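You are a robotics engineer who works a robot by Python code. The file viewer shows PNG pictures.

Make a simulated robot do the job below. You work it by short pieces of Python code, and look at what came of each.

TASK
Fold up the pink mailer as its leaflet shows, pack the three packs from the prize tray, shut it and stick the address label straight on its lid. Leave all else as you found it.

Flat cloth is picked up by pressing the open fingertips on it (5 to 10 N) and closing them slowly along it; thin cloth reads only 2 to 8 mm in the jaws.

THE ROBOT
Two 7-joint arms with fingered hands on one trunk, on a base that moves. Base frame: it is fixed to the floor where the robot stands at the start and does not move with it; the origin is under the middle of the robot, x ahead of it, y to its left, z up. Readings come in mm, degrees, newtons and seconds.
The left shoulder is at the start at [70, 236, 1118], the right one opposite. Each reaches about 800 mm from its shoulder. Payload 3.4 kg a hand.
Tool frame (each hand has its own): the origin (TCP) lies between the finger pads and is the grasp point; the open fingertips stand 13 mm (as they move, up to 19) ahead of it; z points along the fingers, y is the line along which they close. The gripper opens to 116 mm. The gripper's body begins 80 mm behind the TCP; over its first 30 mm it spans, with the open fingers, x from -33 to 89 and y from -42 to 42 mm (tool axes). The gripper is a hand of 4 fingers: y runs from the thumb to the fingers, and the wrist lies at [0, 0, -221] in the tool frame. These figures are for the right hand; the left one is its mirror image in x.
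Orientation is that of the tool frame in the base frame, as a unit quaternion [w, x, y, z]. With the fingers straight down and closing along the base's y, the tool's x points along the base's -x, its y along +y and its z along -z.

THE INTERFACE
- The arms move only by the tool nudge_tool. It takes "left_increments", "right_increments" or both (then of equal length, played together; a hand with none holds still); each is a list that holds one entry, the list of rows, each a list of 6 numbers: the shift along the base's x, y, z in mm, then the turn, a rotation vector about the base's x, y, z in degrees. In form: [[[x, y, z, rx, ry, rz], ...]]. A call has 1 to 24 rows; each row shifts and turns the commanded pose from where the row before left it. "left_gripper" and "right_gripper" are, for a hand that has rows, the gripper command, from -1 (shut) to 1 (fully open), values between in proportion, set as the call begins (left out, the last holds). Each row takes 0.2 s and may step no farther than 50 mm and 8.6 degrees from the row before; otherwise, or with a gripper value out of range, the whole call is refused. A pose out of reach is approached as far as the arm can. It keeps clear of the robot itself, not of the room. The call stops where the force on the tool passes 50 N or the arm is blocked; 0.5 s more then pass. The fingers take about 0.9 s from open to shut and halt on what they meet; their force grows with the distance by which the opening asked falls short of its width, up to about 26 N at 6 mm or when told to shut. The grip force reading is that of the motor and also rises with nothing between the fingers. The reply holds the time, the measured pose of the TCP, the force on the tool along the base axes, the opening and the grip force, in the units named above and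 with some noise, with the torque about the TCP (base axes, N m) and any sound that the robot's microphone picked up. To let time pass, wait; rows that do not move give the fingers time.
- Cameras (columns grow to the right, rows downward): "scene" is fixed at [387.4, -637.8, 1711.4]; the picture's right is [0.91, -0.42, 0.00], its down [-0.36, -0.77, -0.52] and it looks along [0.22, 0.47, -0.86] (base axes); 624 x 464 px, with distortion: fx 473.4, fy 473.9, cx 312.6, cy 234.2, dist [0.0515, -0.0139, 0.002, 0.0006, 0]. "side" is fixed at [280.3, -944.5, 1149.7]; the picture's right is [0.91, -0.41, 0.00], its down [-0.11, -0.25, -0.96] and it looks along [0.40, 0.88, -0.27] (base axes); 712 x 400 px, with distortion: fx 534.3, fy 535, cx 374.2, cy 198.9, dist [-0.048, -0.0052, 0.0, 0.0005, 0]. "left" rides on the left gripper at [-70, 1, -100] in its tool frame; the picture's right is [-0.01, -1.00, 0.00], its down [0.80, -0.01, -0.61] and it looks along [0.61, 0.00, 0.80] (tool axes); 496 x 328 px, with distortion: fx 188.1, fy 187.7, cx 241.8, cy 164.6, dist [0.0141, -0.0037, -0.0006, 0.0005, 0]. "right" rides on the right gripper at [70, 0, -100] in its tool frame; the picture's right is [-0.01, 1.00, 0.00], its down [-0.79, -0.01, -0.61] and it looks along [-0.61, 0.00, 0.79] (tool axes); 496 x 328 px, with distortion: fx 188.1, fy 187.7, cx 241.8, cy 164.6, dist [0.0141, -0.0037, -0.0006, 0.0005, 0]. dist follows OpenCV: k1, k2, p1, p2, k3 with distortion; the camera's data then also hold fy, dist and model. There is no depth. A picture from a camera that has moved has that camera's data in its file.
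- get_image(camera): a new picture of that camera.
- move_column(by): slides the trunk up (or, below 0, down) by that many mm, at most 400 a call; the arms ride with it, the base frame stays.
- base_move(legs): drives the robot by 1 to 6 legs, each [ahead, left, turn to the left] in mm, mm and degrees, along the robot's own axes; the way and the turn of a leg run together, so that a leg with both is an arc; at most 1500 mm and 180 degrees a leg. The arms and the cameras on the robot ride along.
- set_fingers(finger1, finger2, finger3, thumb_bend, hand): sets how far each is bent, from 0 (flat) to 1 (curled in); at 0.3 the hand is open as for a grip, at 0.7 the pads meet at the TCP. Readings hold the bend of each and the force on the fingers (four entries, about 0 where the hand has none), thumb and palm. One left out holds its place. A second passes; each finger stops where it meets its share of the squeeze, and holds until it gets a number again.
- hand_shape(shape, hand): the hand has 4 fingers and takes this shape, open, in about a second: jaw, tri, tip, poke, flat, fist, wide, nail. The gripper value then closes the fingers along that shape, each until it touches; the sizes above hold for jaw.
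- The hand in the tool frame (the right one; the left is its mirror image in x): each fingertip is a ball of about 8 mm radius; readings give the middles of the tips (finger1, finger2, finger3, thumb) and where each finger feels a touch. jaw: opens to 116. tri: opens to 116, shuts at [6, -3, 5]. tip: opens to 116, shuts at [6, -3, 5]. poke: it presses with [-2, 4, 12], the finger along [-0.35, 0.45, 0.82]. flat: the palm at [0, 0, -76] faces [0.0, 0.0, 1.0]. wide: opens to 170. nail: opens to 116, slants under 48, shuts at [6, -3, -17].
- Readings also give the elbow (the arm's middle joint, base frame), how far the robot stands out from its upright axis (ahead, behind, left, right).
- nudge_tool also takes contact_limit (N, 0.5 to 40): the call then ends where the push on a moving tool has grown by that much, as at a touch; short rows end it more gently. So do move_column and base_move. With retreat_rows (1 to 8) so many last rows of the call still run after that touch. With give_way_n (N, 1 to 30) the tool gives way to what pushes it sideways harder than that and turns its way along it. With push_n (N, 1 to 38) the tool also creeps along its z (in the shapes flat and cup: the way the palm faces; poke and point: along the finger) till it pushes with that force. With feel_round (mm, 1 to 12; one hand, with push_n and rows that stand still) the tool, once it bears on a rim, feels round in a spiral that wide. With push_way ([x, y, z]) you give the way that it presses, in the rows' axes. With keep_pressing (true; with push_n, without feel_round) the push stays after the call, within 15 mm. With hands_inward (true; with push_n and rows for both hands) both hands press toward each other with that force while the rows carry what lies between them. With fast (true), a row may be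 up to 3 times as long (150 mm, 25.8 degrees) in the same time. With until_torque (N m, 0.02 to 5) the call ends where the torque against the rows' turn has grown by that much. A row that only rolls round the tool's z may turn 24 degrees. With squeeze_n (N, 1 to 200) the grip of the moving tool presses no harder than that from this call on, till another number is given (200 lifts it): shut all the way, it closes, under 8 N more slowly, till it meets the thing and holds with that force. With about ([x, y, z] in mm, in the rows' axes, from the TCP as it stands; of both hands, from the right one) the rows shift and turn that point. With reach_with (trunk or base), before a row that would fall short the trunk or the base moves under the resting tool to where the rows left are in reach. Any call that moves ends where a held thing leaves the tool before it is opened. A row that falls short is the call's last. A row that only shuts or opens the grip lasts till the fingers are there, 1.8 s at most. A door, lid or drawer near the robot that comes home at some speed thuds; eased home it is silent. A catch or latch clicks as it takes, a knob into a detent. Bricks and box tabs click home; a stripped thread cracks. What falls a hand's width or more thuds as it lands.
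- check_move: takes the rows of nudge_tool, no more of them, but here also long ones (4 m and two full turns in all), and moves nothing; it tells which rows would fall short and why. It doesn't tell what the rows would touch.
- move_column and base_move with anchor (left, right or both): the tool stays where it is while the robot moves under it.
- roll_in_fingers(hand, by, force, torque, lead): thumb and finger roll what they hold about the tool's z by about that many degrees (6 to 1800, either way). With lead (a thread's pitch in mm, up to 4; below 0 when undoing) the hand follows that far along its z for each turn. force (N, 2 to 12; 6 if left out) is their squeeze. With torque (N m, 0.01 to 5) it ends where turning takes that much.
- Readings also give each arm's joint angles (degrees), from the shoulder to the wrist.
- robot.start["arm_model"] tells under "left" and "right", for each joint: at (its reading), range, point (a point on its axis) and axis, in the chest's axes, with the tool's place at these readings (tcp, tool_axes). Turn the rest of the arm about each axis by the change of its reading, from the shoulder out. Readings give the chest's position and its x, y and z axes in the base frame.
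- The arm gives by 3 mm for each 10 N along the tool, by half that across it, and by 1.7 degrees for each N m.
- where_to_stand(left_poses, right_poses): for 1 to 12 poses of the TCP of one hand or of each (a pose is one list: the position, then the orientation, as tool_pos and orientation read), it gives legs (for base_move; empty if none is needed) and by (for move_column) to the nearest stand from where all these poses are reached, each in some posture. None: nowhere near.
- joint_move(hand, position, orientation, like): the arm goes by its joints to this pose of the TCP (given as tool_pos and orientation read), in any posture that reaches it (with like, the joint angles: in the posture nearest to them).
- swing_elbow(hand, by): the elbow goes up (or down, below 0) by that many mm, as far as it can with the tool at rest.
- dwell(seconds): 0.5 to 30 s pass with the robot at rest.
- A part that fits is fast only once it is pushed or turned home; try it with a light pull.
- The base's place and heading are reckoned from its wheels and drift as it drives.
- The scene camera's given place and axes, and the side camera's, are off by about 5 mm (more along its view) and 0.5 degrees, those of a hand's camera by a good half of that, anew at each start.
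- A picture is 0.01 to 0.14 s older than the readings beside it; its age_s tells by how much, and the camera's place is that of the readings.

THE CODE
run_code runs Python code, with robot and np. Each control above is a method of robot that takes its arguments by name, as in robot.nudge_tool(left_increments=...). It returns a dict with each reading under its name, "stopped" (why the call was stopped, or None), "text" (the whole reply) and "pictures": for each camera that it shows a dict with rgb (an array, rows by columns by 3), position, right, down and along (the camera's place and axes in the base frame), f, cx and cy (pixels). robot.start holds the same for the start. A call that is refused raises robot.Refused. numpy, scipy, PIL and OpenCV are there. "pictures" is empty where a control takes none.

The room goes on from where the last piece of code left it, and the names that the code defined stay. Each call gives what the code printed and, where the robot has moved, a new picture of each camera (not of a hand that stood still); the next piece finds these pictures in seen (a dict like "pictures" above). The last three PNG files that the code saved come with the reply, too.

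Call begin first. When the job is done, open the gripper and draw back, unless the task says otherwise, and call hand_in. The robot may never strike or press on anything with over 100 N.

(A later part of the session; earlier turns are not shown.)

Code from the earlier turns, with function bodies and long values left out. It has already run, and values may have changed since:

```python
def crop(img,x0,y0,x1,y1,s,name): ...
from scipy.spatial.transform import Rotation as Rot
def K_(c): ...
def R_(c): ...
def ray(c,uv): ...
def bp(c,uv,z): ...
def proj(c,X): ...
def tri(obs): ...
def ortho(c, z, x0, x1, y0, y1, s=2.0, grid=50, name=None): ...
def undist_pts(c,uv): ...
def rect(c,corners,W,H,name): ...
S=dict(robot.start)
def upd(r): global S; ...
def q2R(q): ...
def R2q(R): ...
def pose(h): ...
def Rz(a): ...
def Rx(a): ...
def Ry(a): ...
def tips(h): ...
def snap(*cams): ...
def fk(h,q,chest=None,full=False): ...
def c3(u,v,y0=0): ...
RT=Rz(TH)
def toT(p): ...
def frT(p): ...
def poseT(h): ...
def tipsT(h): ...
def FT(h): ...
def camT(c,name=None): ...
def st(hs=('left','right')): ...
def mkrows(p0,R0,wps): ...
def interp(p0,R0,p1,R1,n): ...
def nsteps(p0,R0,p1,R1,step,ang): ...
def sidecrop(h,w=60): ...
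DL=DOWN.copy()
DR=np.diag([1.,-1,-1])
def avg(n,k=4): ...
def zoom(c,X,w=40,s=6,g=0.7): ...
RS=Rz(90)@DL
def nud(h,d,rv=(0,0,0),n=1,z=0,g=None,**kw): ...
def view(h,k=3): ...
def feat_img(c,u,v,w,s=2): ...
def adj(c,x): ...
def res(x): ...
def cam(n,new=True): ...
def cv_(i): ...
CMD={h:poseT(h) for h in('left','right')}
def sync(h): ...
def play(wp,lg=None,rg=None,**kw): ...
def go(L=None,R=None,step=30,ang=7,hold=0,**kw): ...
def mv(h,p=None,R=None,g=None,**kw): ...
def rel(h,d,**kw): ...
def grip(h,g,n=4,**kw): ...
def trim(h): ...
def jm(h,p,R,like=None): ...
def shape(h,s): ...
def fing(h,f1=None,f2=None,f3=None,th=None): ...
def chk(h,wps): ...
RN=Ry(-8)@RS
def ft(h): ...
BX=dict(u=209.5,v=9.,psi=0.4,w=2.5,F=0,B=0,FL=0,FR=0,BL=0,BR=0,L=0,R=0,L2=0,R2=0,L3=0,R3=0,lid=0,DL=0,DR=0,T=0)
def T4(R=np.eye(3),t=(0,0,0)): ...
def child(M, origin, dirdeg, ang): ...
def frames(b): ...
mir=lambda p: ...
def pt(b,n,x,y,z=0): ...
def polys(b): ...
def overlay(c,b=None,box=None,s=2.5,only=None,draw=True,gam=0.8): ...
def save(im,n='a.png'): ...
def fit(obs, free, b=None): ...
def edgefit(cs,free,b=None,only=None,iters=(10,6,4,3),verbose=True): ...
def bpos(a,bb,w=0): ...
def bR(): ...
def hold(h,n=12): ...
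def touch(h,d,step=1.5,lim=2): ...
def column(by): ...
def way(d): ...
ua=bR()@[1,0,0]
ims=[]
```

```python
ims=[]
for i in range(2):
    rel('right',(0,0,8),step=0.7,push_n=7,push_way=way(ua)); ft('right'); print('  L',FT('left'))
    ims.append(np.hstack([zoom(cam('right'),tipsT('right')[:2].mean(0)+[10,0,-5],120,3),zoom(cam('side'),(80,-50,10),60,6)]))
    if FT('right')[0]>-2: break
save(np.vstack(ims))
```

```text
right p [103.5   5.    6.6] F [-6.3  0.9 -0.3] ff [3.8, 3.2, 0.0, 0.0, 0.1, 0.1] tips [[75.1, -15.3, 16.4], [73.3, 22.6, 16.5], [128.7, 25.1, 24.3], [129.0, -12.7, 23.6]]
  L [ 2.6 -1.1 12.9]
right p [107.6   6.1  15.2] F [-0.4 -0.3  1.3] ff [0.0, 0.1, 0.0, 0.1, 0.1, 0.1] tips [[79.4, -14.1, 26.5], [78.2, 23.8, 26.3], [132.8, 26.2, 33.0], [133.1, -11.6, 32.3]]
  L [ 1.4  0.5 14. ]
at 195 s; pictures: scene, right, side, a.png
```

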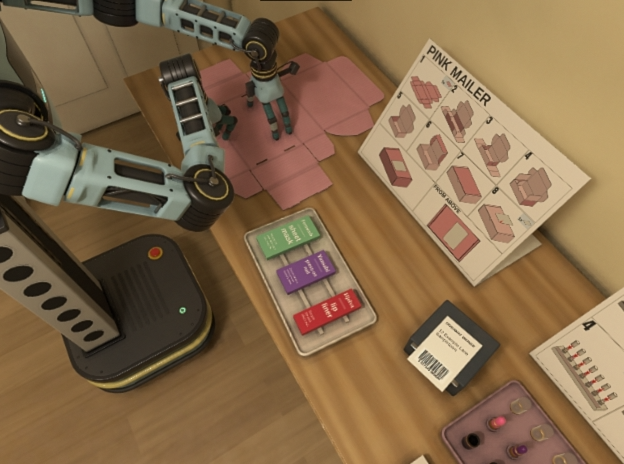

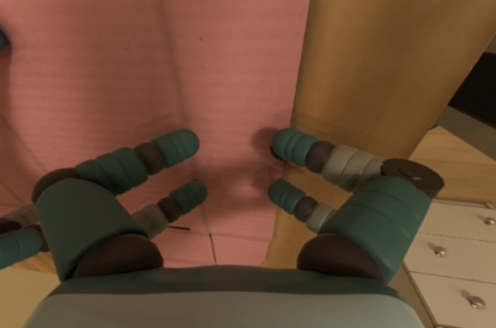

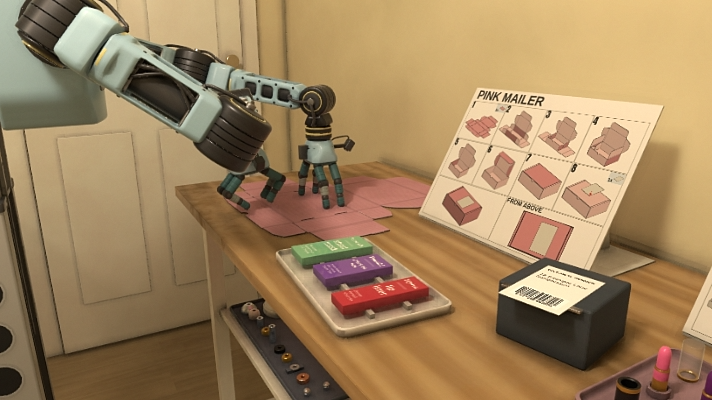

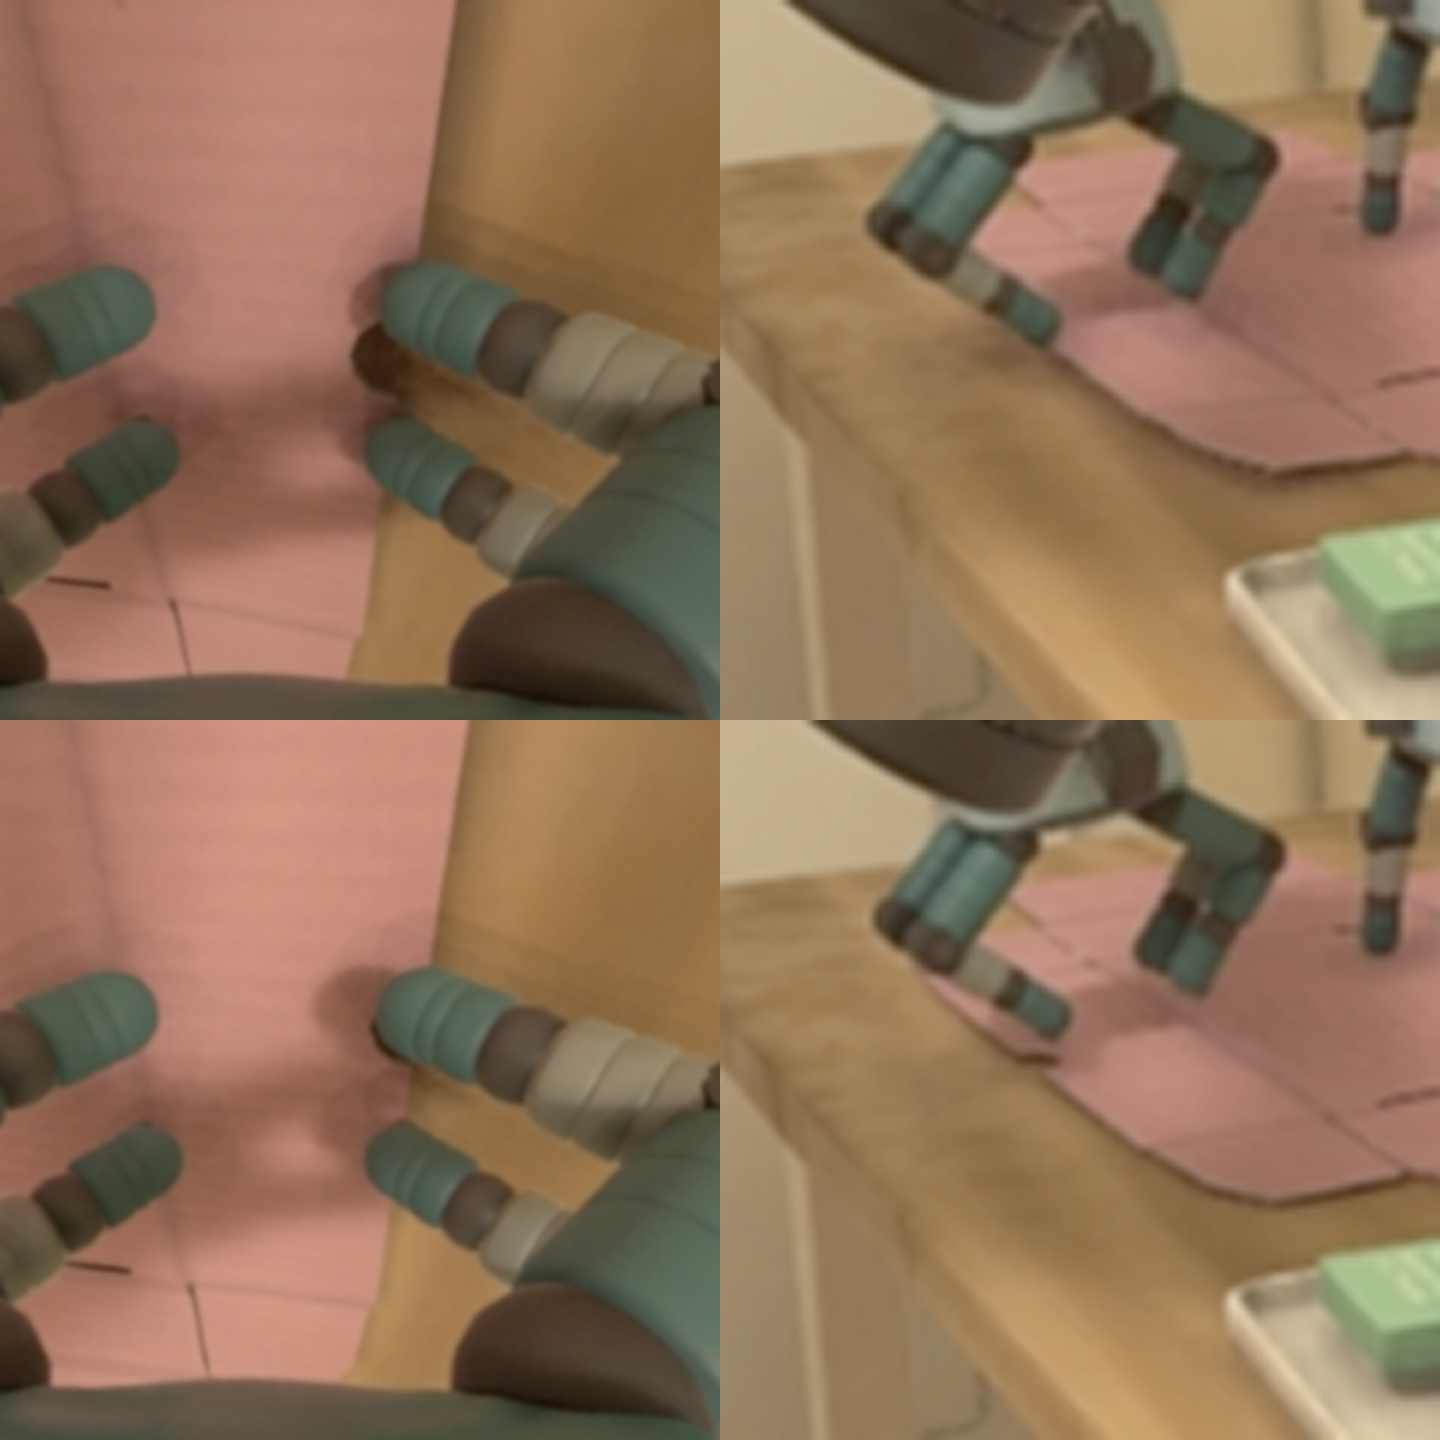

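```python
def nail_in(h,edge,d,tilt=18,lim=5.5,R0=None):
    # edge: point on the panel's edge, d: horizontal unit vector from the edge to the crease
    d=np.array(d,float); ax=np.cross(d,[0,0,1.]); 
    Rn=Rot.from_rotvec(ax*np.radians(tilt)).as_matrix()@R0
    T=np.array(S[h+'_fingertips'])@Rn.T; idx=np.argsort(T@d)[:2]; off=T[idx].mean(0)
    e=np.r_[edge[:2],0]
    mv(h,e-d*17+[0,0,30]-off,Rn); mv(h,e-d*17+[0,0,14]-off,Rn,hold=2)
    touch(h,(0,0,-10)); rel(h,(0,0,-0.5),hold=2)
    for i in range(18):
        F=FT(h); dz=np.clip((F[2]-2.5)*0.2,-0.5,0.5)
        rel(h,d*(4 if i<2 else 1)+[0,0,dz],step=2,hold=3); print(tipsT(h)[idx].mean(0),FT(h))
        if FT(h)@d<-lim: break
    return idx
def arc_lift(h,d,r,deg,n=24,extra=2.0,rot=0):
    p0,R0=CMD[h]; wp=[]
    for k in range(1,n+1):
        th=np.radians(deg)*(k/n)**1.3; rr=r-extra*min(1,k/12)
        wp.append((p0+d*(r-rr*np.cos(th))+np.array([0,0,rr*np.sin(th)]),R0))
    return play({h:wp})
BX.update(edgefit([avg('scene')],['u','v','psi'],dict(BX,F=2)))
rel('right',(-20,0,10))
ua=bR()@[1,0,0]
nail_in('right',pt(BX,'F',68,0),ua,18,5.5,bR()@RS)
arc_lift('right',ua,68,35); ft('right'); print(FT('left'))
save(np.hstack([zoom(cam('right'),tipsT('right')[:2].mean(0)+[10,0,-5],120,3),zoom(cam('side'),(80,-50,10),60,6)]))
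```

```text
edgefit 155 {'u': 218.4, 'v': 9.4, 'psi': 2.3} med 0.15
  STOP: stopped in row 6 (right hand): the force on the tool changed by as much as was asked; the commanded pose now lies on the row's line, as far along as the tool got
[64.2  2.9 10.3] [0.5 0.2 0.3]
[68.5  2.4  7.5] [ 0.4 -0.6  0.2]
[68.7  2.   7.5] [-0.6 -0.   1. ]
[69.9  3.5 10.2] [-0.1 -1.2  3.2]
[70.7  3.9  8.3] [-3.3 -1.5  4.8]
[71.1  4.   8.9] [-2.8 -0.3  4.3]
[71.5  4.1 10.3] [-3.   0.2  2.5]
[71.6  4.1 10.2] [-3.7  0.6  2.2]
[72.   4.1  9.7] [-6.7  1.5  4.4]
right p [119.2   5.4  41.4] F [-0.   0.8  1. ] ff [0.0, 0.0, 0.1, 0.1, 0.1, 0.0] tips [[88.4, -15.3, 46.9], [88.0, 23.8, 47.1], [141.0, 25.3, 63.4], [141.2, -12.5, 62.7]]
[ 0.7 -0.3 14.5]
at 215 s; pictures: scene, right, side, a.png
```

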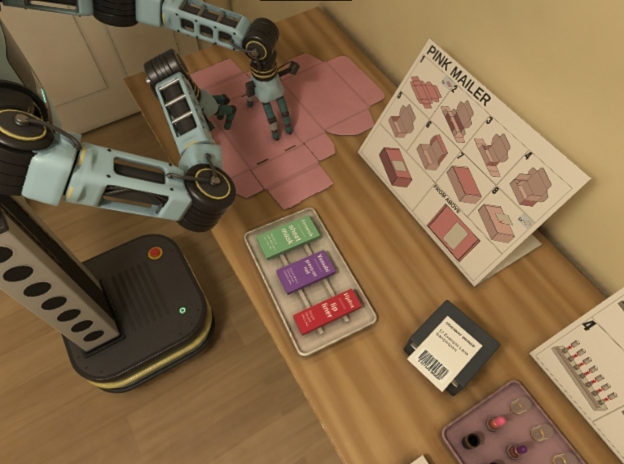

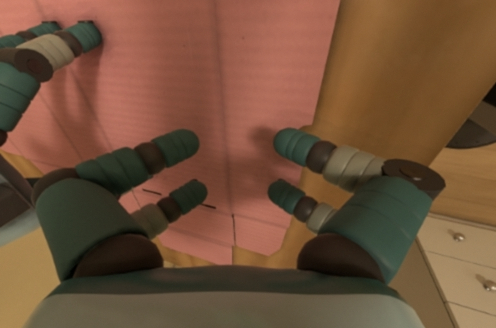

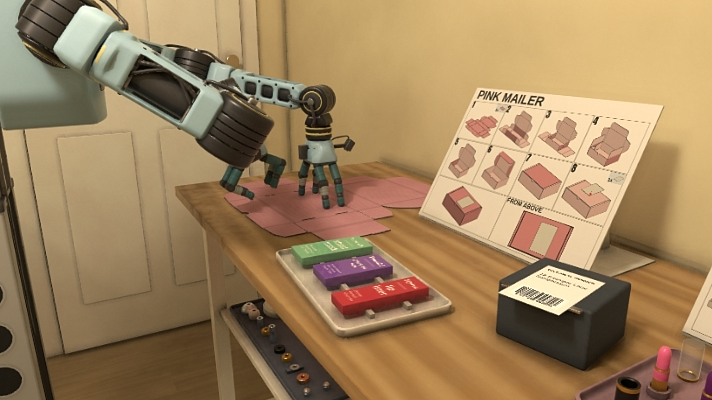

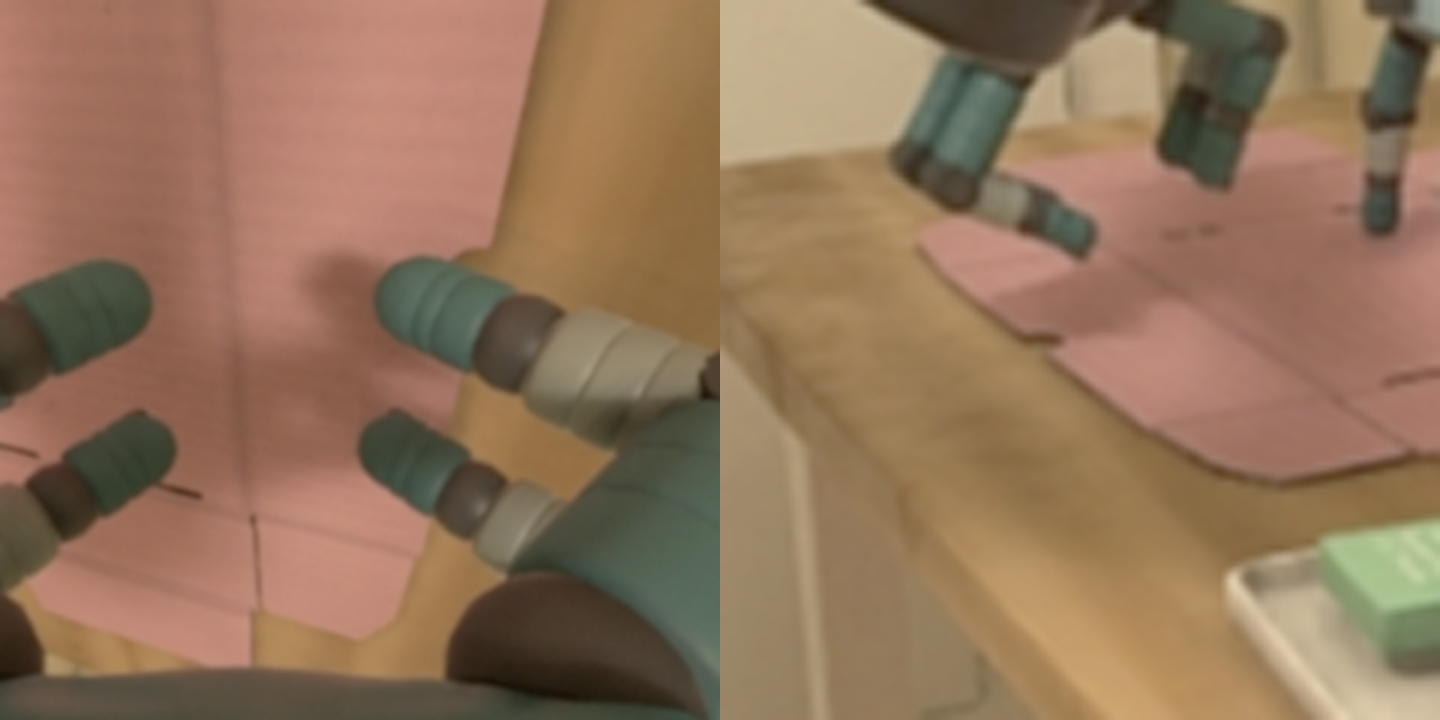

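```python
mv('right',(60,-200,130),Ry(-30)@RS)
shape('right','jaw')
sync('left')
rel('left',(-60,0,0),step=5,push_n=7); ft('left')
c=avg('scene'); b=edgefit([c],['u','v','psi'],dict(BX,u=BX['u']-58)); 
save(overlay(c,b,(130,40,400,260),4))
```

```text
off by right [ 22.4  68.3 -31.6]
left p [202.5  14.8  13.4] F [ 2.5 -0.   6.8] ff [1.6, 1.6, 1.6, 0.0, 1.6, 0.0] tips [[219.0, 81.4, 8.5], [180.7, 80.4, 9.1], [185.7, -51.9, 8.7], [224.0, -50.3, 9.7]]
edgefit 72 {'u': 167.2, 'v': 8.6, 'psi': 2.3} med 0.6
at 221 s; pictures: scene, right, left, side, a.png
```

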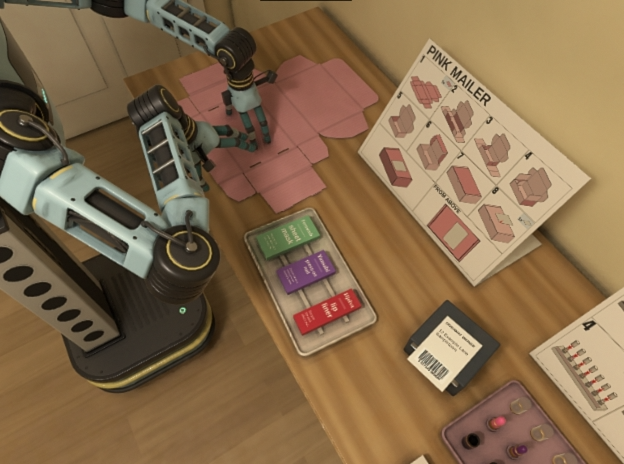

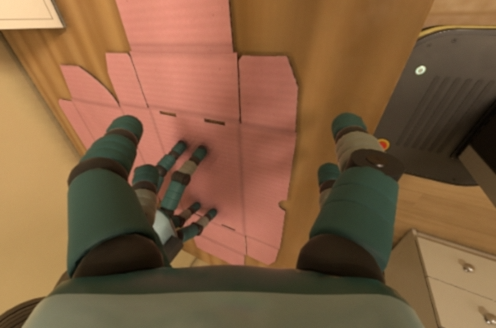

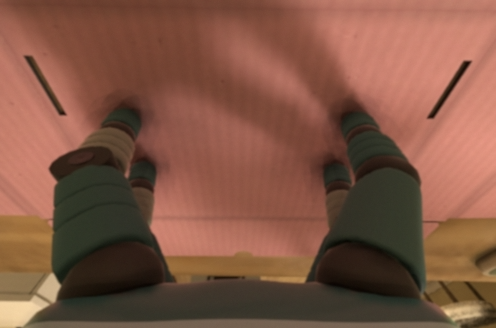

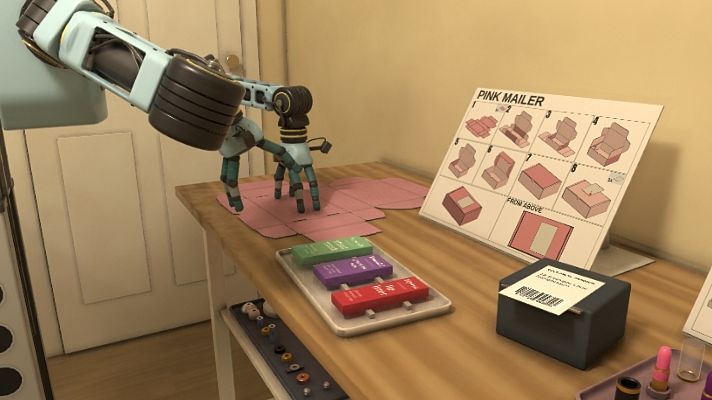

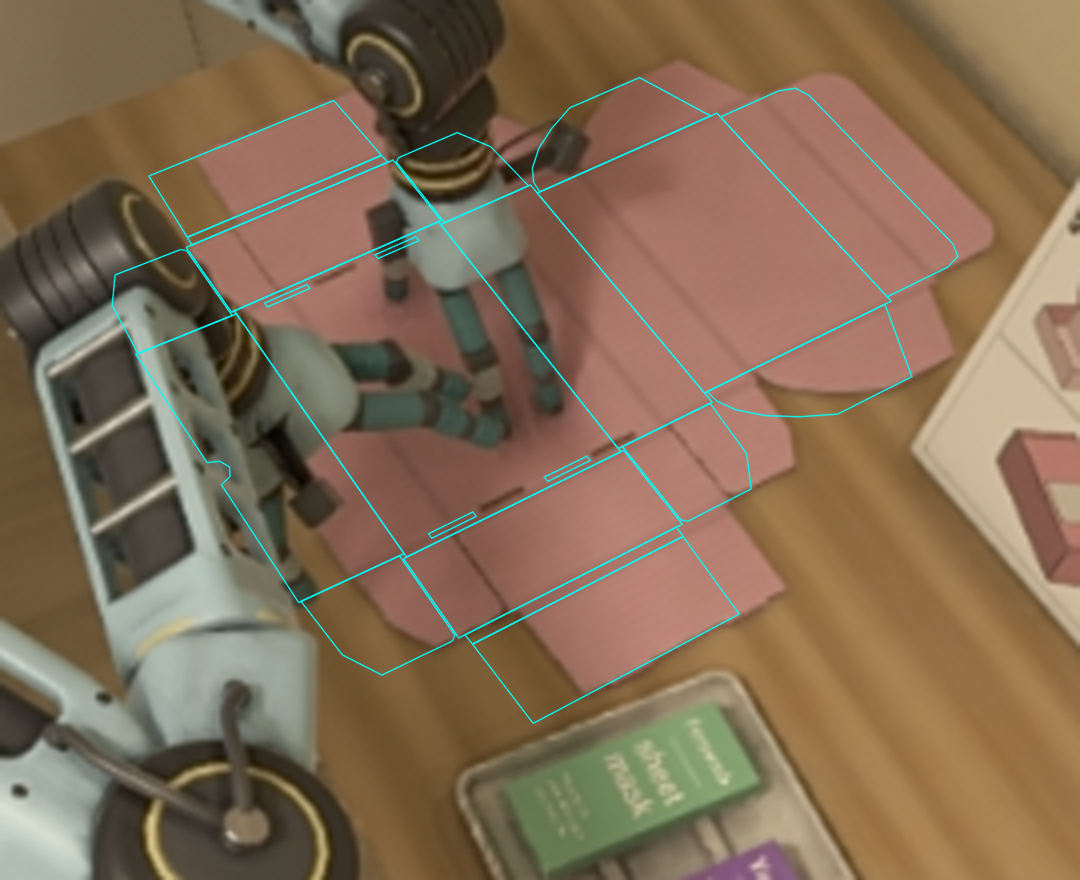

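```python
sync('right'); st()
BX.update(edgefit([c],['u','v','psi'],dict(BX,u=200),iters=(12,8,4,3)))
print(chk('right',[((100,-230,120),Ry(-5)@RS)]))
mv('right',(100,-230,120),Ry(-5)@RS); trim('right')
rel('left',(0,0,30)); fing('left',0,0,0,0)
mv('left',bpos(30,0,15),hold=2); ft('left')
mv('left',bpos(30,0,3)); play({'left':[CMD['left']]*8},push_n=7); ft('left')
rel('left',(-40,0,0),step=4,push_n=7); ft('left')
c=avg('scene'); b=edgefit([c],['u','v','psi'],dict(BX,u=BX['u']-35),iters=(12,8,4,3)); 
save(overlay(c,b,(130,40,400,260),4))
```

```text
left p [202.5  14.8  13.4] z [-0.0, -0.0, -1.0] y [-0.04, 1.0, -0.0] F [ 2.5 -0.   6.8] w 115.2 ff [1.6, 1.6, 1.6, 0.0, 1.6, 0.0] 
   q [67.7, 5.7, -85.0, 66.9, -111.6, 83.7, -26.4] elb [ 35.2 265.5 277.6]
right p [  84.3 -132.4   98.1] z [0.44, 0.0, -0.9] y [-0.9, -0.01, -0.44] F [-0.1  0.4  0.8] w 114.6 ff [0.0, 0.1, 0.0, 0.0, 0.0, 0.1] 
   q [50.3, 59.5, -73.1, 144.1, -141.7, 90.1, 78.6] elb [ -88.6 -427.   285.9]
edgefit 181 {'u': 200.7, 'v': 9.6, 'psi': 2.4} med 0.36
every row is in reach
right fingertips at the last pose, as now bent (base frame): [[451.0, -84.0, 912.0], [447.0, -46.0, 913.0], [578.0, -34.0, 924.0], [581.0, -72.0, 925.0]]
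trim right [-1.9  1.9  2.9] [ 0.2 -0.1 -0.1]
left p [229.9  10.3  12. ] F [-0.4 -0.2 -0.7] ff [0.1, 0.0, 0.0, 0.0, 0.0, 0.1] tips [[246.0, 102.9, 23.1], [207.7, 102.3, 23.9], [214.4, -83.9, 23.6], [252.0, -81.0, 23.6]]
left p [229.7   8.7  -0.9] F [-0.7 -0.7  7. ] ff [2.1, 0.0, 0.0, 0.0, 5.0, 0.0] tips [[245.3, 102.1, 10.4], [206.7, 104.3, 13.4], [214.1, -87.7, 13.6], [252.1, -81.1, 10.1]]
left p [189.7   8.9  -0.2] F [ 3.3 -1.   8.1] ff [2.8, 0.4, 0.7, 0.0, 4.1, 0.1] tips [[205.0, 100.3, 10.4], [167.2, 101.4, 11.8], [173.6, -83.9, 10.5], [211.9, -81.4, 9.9]]
edgefit 199 {'u': 192.6, 'v': 10.6, 'psi': 2.3} med 0.37
at 232 s; pictures: scene, right, left, side, a.png
```

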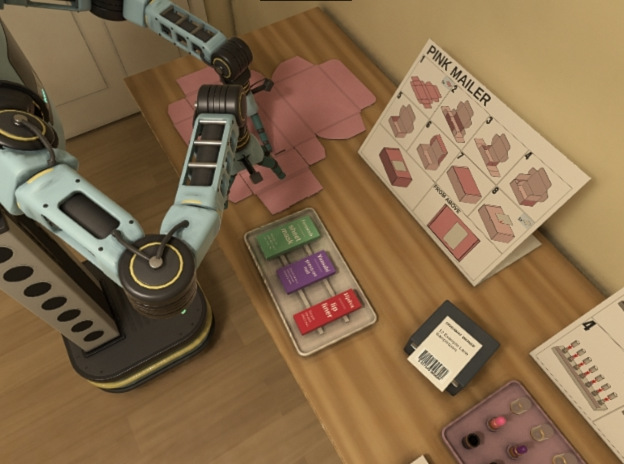

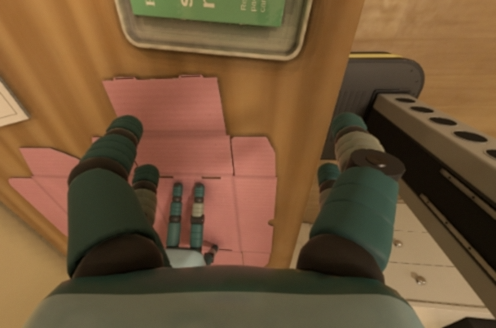

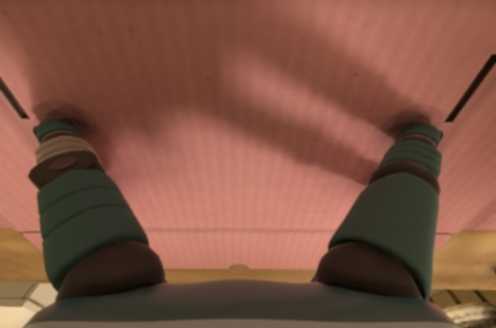

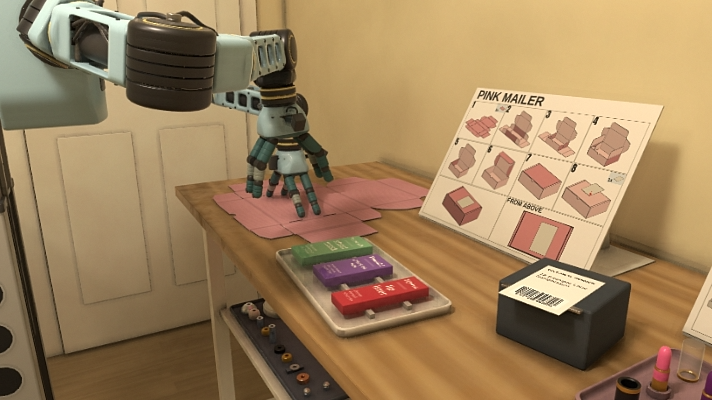

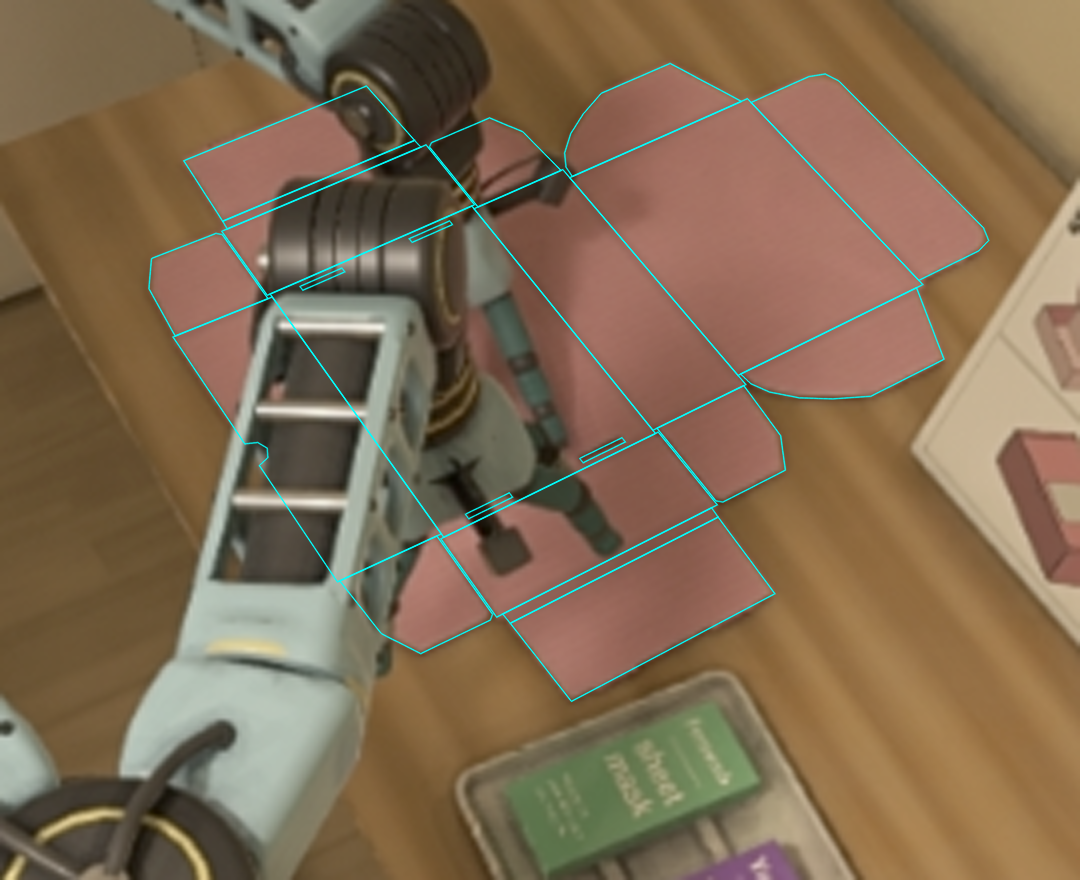

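```python
BX.update(b)
sync('left'); rel('left',(0,0,40)); shape('left','jaw')
eL=pt(BX,'L3',35,-70); eR=pt(BX,'R3',35,70); print(eL,eR)
pL=np.r_[eL[0]+38,eL[1],0]; pR=np.r_[eR[0]+38,eR[1],0]
print(chk('left',[(pL+[0,0,70],DL),(pL+[0,0,14],DL)])); print(chk('right',[(pR+[0,0,70],DR),(pR+[0,0,14],DR)]))
go(L=(pL+[0,0,70],DL),R=(pR+[0,0,70],DR),lg=-0.85,rg=-0.85); trim('left'); trim('right')
go(L=(pL+[0,0,22],DL),R=(pR+[0,0,22],DR),hold=1)
touch('left',(0,0,-12)); touch('right',(0,0,-12)); ft('left'); ft('right')
```

```text
STOP: stopped in row 2 (left hand): the held thing left the tool; the commanded pose is now the measured one
[253.5 238.7   2.5] [ 271.5 -211.9    2.5]
every row is in reach
left fingertips at the last pose, as now bent (base frame): [[674.0, 494.0, 810.0], [636.0, 491.0, 809.0], [649.0, 357.0, 810.0], [686.0, 362.0, 810.0]]
every row is in reach
right fingertips at the last pose, as now bent (base frame): [[748.0, -84.0, 810.0], [710.0, -88.0, 811.0], [698.0, 44.0, 810.0], [736.0, 47.0, 811.0]]
trim left [-0.6 -1.3 -1.9] [-0.3  0.   0. ]
trim right [-0.2  1.7 -0.5] [-0.1  0.   0. ]
  STOP: stopped in row 8 (left hand): the force on the tool changed by as much as was asked; the commanded pose now lies on the row's line, as far along as the tool got
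  STOP: stopped in row 8 (right hand): the force on the tool changed by as much as was asked; the commanded pose now lies on the row's line, as far along as the tool got
left p [289.7 240.1  14. ] F [ 0.7 -0.4 -0.1] ff [0.0, 0.1, 0.1, 0.0, 0.0, 0.0] tips [[309.0, 252.1, 8.8], [271.1, 252.7, 8.9], [271.2, 227.7, 9.2], [307.5, 228.1, 8.3]]
right p [ 307.9 -214.3   14.2] F [ 0.7 -0.1  0.3] ff [0.0, 0.0, 0.0, 0.0, 0.2, 0.0] tips [[327.2, -225.6, 8.2], [289.4, -226.4, 9.5], [288.8, -202.6, 8.5], [326.9, -202.7, 9.1]]
at 244 s; pictures: scene, right, left, side
```

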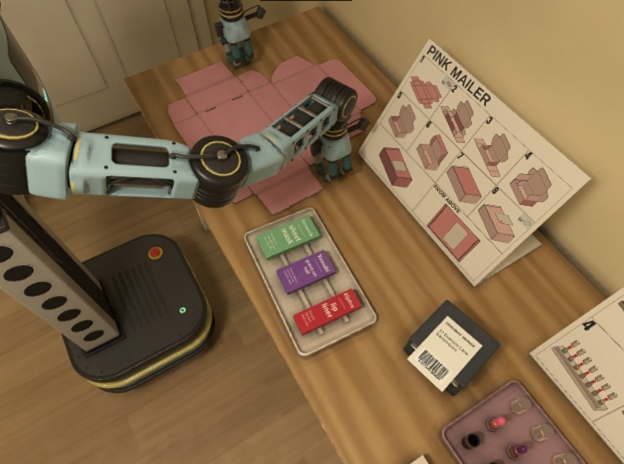

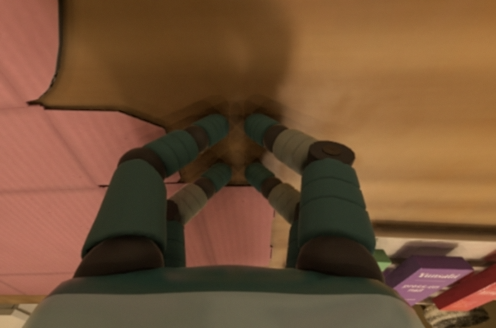

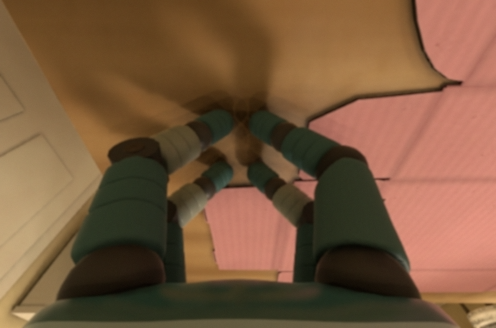

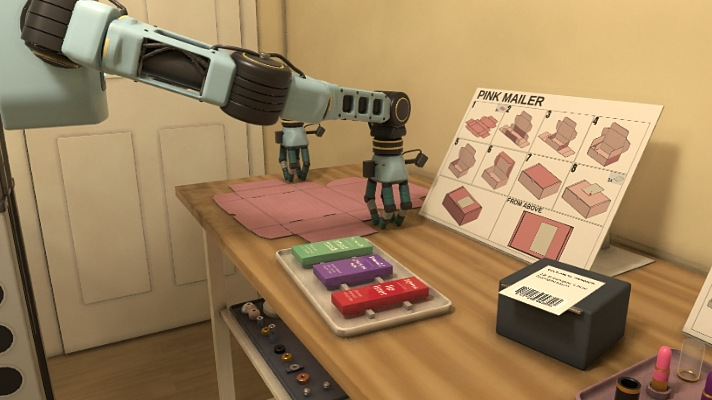

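```python
go(L=(CMD['left'][0]+[0,0,-0.5],None),R=(CMD['right'][0]+[-18,0,-0.5],None),step=3,push_n=2)
go(L=(CMD['left'][0]+[-50,0,0],None),R=(CMD['right'][0]+[-50,3,0],None),step=3,push_n=2); ft('left'); ft('right')
c=avg('scene'); b=edgefit([c],['u','v','psi'],dict(BX,u=145,psi=0),iters=(12,8,4,3)); 
save(overlay(c,b,(130,40,400,260),4))
```

```text
left p [241.8 239.5  14.7] F [ 1.  -0.2  2.1] ff [0.0, 0.0, 2.2, 0.0, 0.1, 0.0] tips [[261.0, 251.5, 9.5], [222.5, 251.2, 10.8], [222.9, 227.0, 9.5], [259.5, 227.5, 9.0]]
right p [ 238.6 -210.8   14.5] F [ 1.2 -0.5  1.5] ff [0.5, 0.2, 1.2, 0.0, 0.5, 0.0] tips [[257.6, -224.4, 9.5], [220.1, -222.9, 9.8], [219.9, -198.1, 9.9], [258.5, -197.5, 10.1]]
edgefit 174 {'u': 148.4, 'v': 14.7, 'psi': -0.1} med 0.36
at 250 s; pictures: scene, right, left, side, a.png
```

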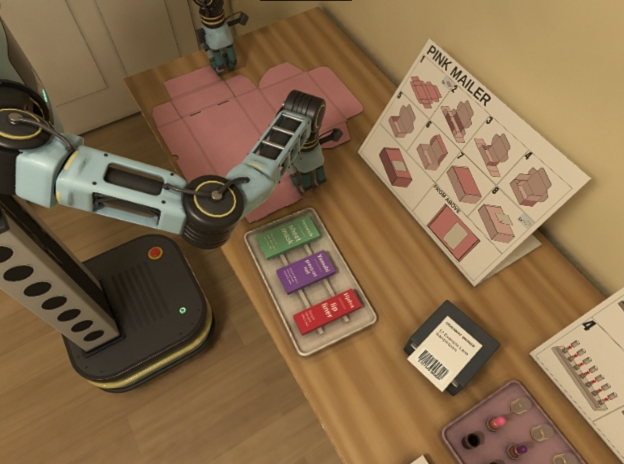

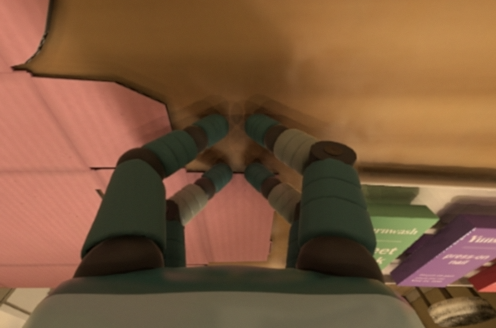

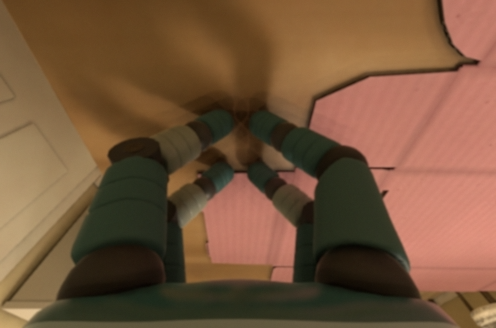

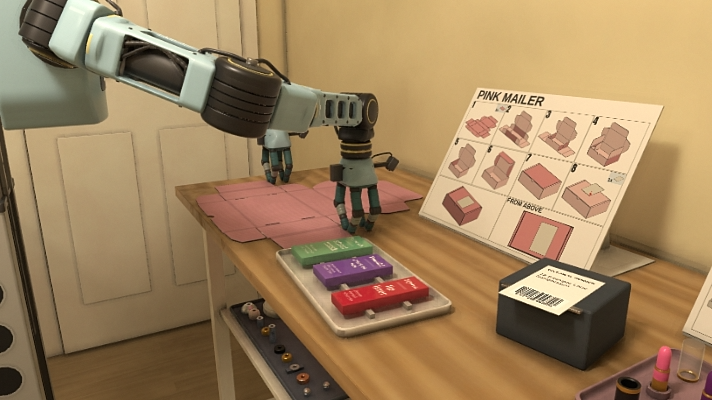

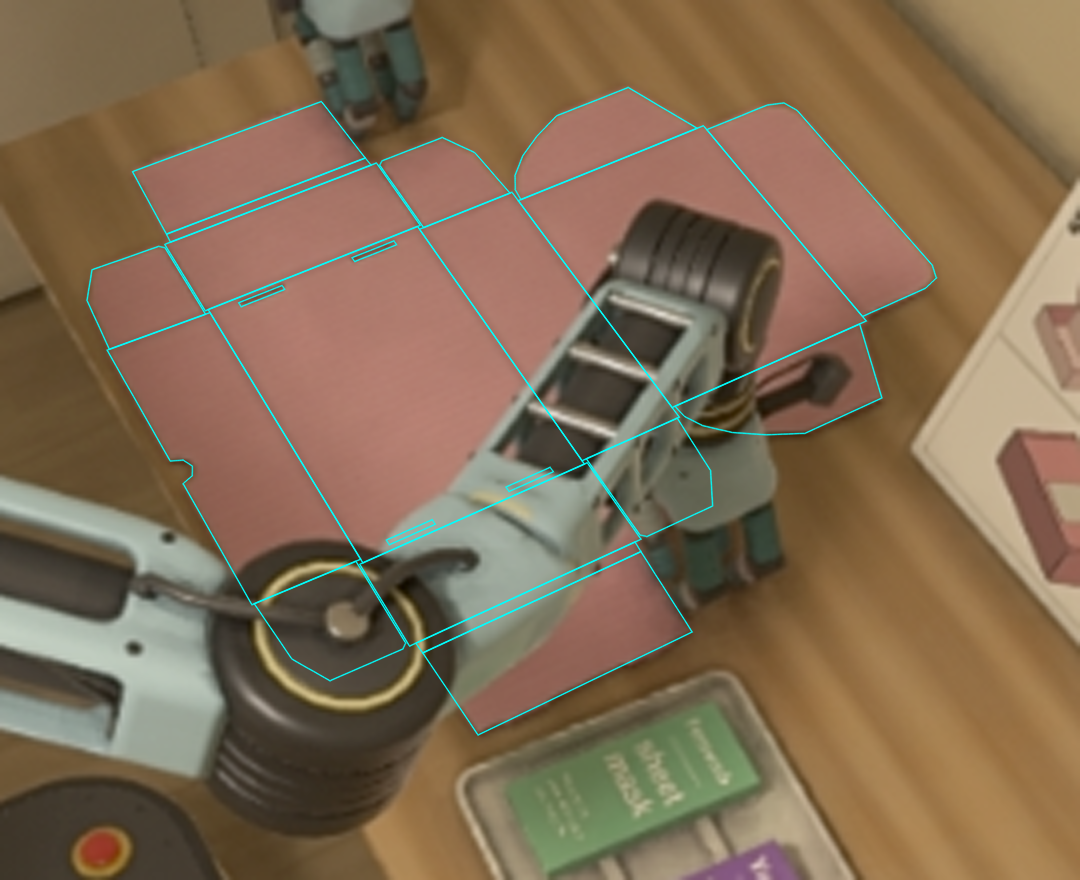

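```python
BX.update(b)
go(L=(CMD['left'][0]+[-49,0,0],None),R=(CMD['right'][0]+[-48,3,0],None),step=3,push_n=2); ft('left'); ft('right')
go(L=(CMD['left'][0]+[6,0,10],None),R=(CMD['right'][0]+[6,0,10],None),step=5)
go(L=(CMD['left'][0]+[0,0,70],None),R=(CMD['right'][0]+[0,0,70],None))
column(70); st()
c=avg('scene'); b=edgefit([c,avg('side')],['u','v','psi'],dict(BX,u=100,psi=0),iters=(12,8,4,3)); BX.update(b)
save(overlay(c,b,(130,40,400,260),4))
```

```text
left p [190.9 238.8  14.5] F [1.5 0.8 1.9] ff [0.0, 0.1, 2.2, 0.1, 0.0, 0.0] tips [[210.1, 250.8, 9.3], [171.6, 250.5, 10.6], [172.0, 226.3, 9.3], [208.6, 226.8, 8.8]]
right p [ 192.9 -206.7   13.6] F [ 0.6 -0.9  2.1] ff [0.6, 0.4, 0.7, 0.1, 0.6, 0.0] tips [[211.9, -220.3, 8.6], [174.4, -218.8, 8.9], [174.2, -194.0, 9.0], [211.8, -193.7, 9.3]]
chest w [-287.3   31.3  450.3]
left p [196.  239.2  92.6] z [0.0, 0.0, -1.0] y [-0.0, 1.0, 0.0] F [ 0.3 -0.1  0.2] w 9.1 ff [0.0, 0.1, 0.1, 0.1, 0.0, 0.1] 
   q [66.8, 45.8, -83.2, 93.6, -107.1, 81.0, -41.7] elb [-25.8 444.1 369.5]
right p [ 198.6 -207.1   90. ] z [-0.0, -0.0, -1.0] y [0.0, -1.0, 0.0] F [-0.8  0.3 -0.7] w 9.5 ff [0.0, 0.0, 0.0, 0.0, 0.0, 0.0] 
   q [60.1, 48.1, -74.3, 92.6, -110.1, 83.9, -47.3] elb [ -42.6 -390.1  355.9]
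edgefit 348 {'u': 100.2, 'v': 15.4, 'psi': 0.1} med 0.37
at 258 s; pictures: scene, right, left, side, a.png
```

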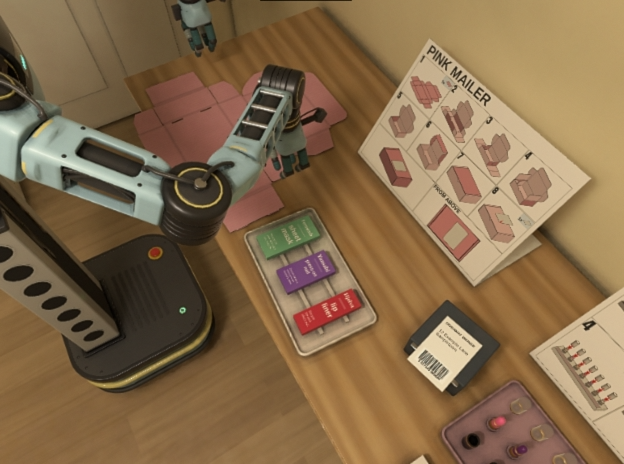

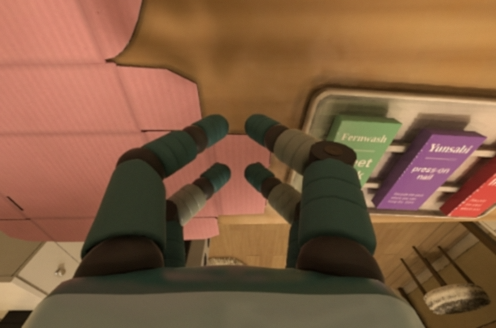

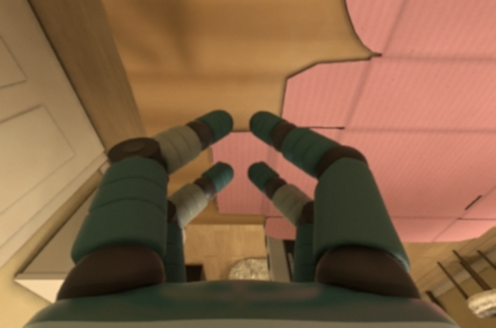

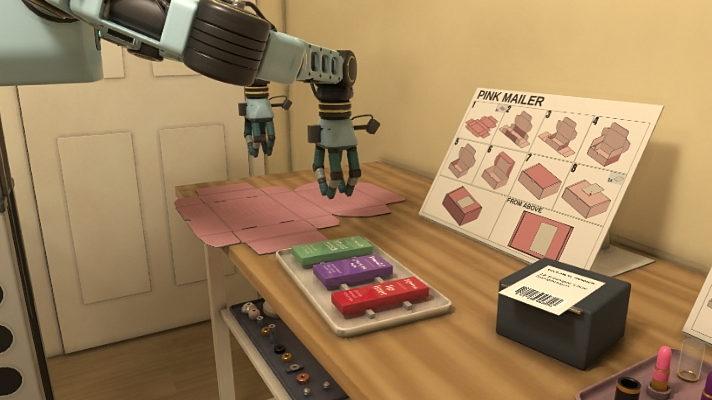

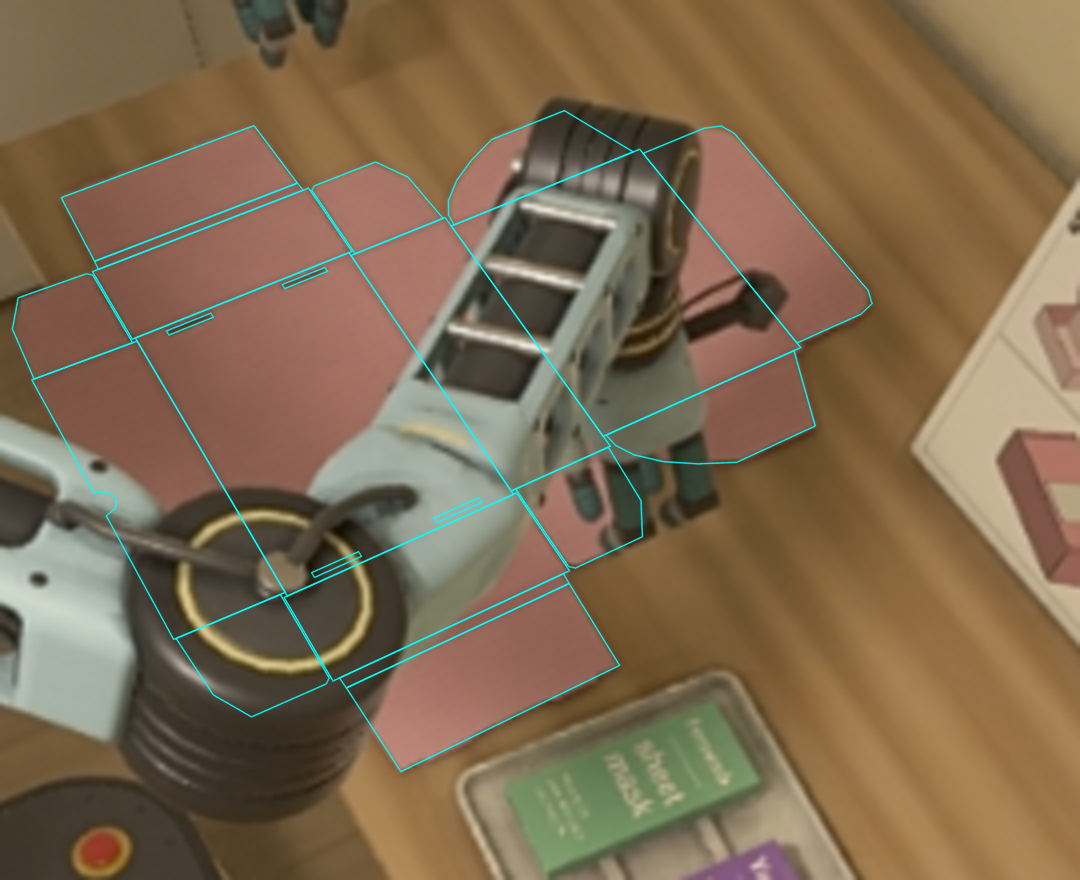

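```python
def toff(h,R,idx): return (np.array(S[h+'_fingertips'])[list(idx)].mean(0))@R.T
def tipgo(h,X,R,idx=(0,1),**kw): return mv(h,np.array(X,float)-toff(h,R,idx),R,**kw)
def tippath(h,pts,Rs,idx=(0,1),**kw):
    if not isinstance(Rs,list): Rs=[Rs]*len(pts)
    return play({h:[(np.array(X,float)-toff(h,R,idx),R) for X,R in zip(pts,Rs)]},**kw)
def behind(n,ang,x,y,off=10,b=None): return pt(dict(b or BX,**{n:ang}),n,x,y,-off)
mv('left',bpos(48,25,60),bR()@DL,g=1); trim('left'); mv('left',bpos(48,25,18),hold=1); hold('left',12)
fing('right',0.6,0.6,1,1); upd(robot.dwell(seconds=0.5)); print(S['right_fingertips'])
RF=Ry(-25)@RS
X0=behind('F',-4,57,40)
o=toff('right',RF,(0,1))
print(X0,chk('right',[(np.array([0,-120,100])-o,RF),(X0+[-35,0,60]-o,RF),(X0+[-35,0,0]-o,RF),(X0-o,RF),(behind('F',90,57,40)-o,RF),(behind('F',135,57,40)-o,RF)]))
```

```text
trim left [ 3.4  3.5 -0.7] [ 0.3 -0.2 -0. ]
left p [146.4  38.1  13.8] F [-0.1  0.4 11.4] ff [2.3, 3.3, 2.7, 0.1, 3.9, 0.1] tips [[164.6, 104.9, 9.9], [127.3, 105.2, 9.7], [126.6, -29.0, 9.4], [165.9, -28.8, 9.3]]
[[19.6, 27.9, 5.2], [-18.6, 22.9, 5.2], [-18.9, 21.8, -37.5], [18.1, 21.8, -20.1]]
[-29.4 -25.  -11.5] right hand would fall short: row 1, 2 (row 1: joint 4 at its end (1 is at the shoulder); short by 23.0 mm and 10.0 degrees; another posture of the arm reaches the last pose; with reach_with the robot looks for a place from which the rows are in reach)
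right fingertips at the last pose, as now bent (base frame): [[458.0, 122.0, 850.0], [458.0, 161.0, 852.0], [442.0, 159.0, 890.0], [452.0, 122.0, 875.0]]
at 266 s; pictures: scene, left, side
```

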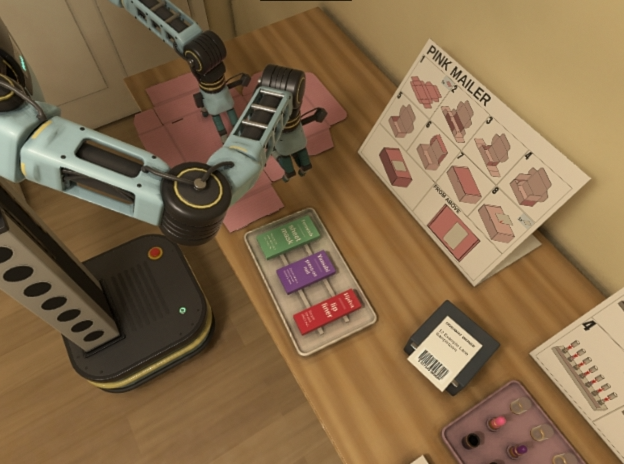

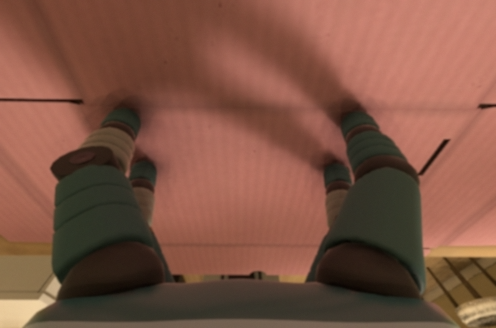

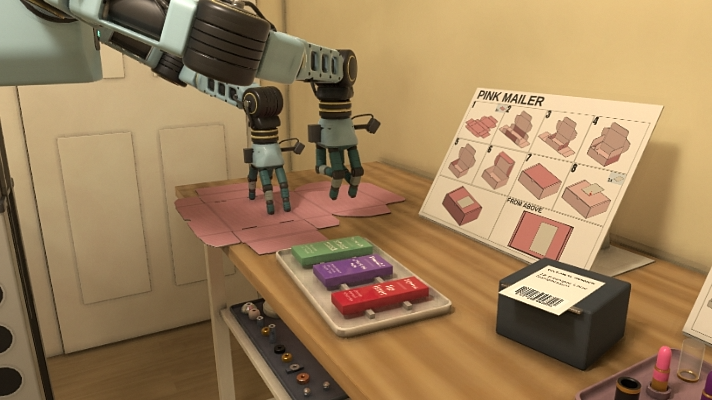

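```python
def twofinger(h,b=0.58):
    fing(h,0.2,0.2,None,None); fing(h,None,None,1,1); upd(robot.dwell(seconds=0.5)); fing(h,b,b); upd(robot.dwell(seconds=0.5)); print(S[h+'_fingertips'],S[h+'_finger forces'])
twofinger('right')
X0=behind('F',-4,57,30); o=toff('right',RF,(0,1))
print(X0,chk('right',[(np.array([50,-90,70])-o,Ry(-10)@RS),(np.array([-20,-30,40])-o,RF),(X0+[-32,0,25]-o,RF),(X0+[-32,0,0]-o,RF),(X0-o,RF),(behind('F',45,57,30)-o,RF),(behind('F',90,57,30)-o,RF),(behind('F',135,57,30)-o,RF)]))
```

```text
[[19.2, 31.2, 5.9], [-18.9, 33.1, 7.3], [-18.9, 21.1, -42.0], [19.5, 23.3, -22.6]] [0.1, 0.0, 0.0, 0.0, 0.0, 0.0]
[-29.4 -15.  -11.5] every row is in reach
right fingertips at the last pose, as now bent (base frame): [[460.0, 132.0, 852.0], [455.0, 170.0, 850.0], [445.0, 169.0, 899.0], [454.0, 132.0, 880.0]]
at 271 s; pictures: scene, right, side
```

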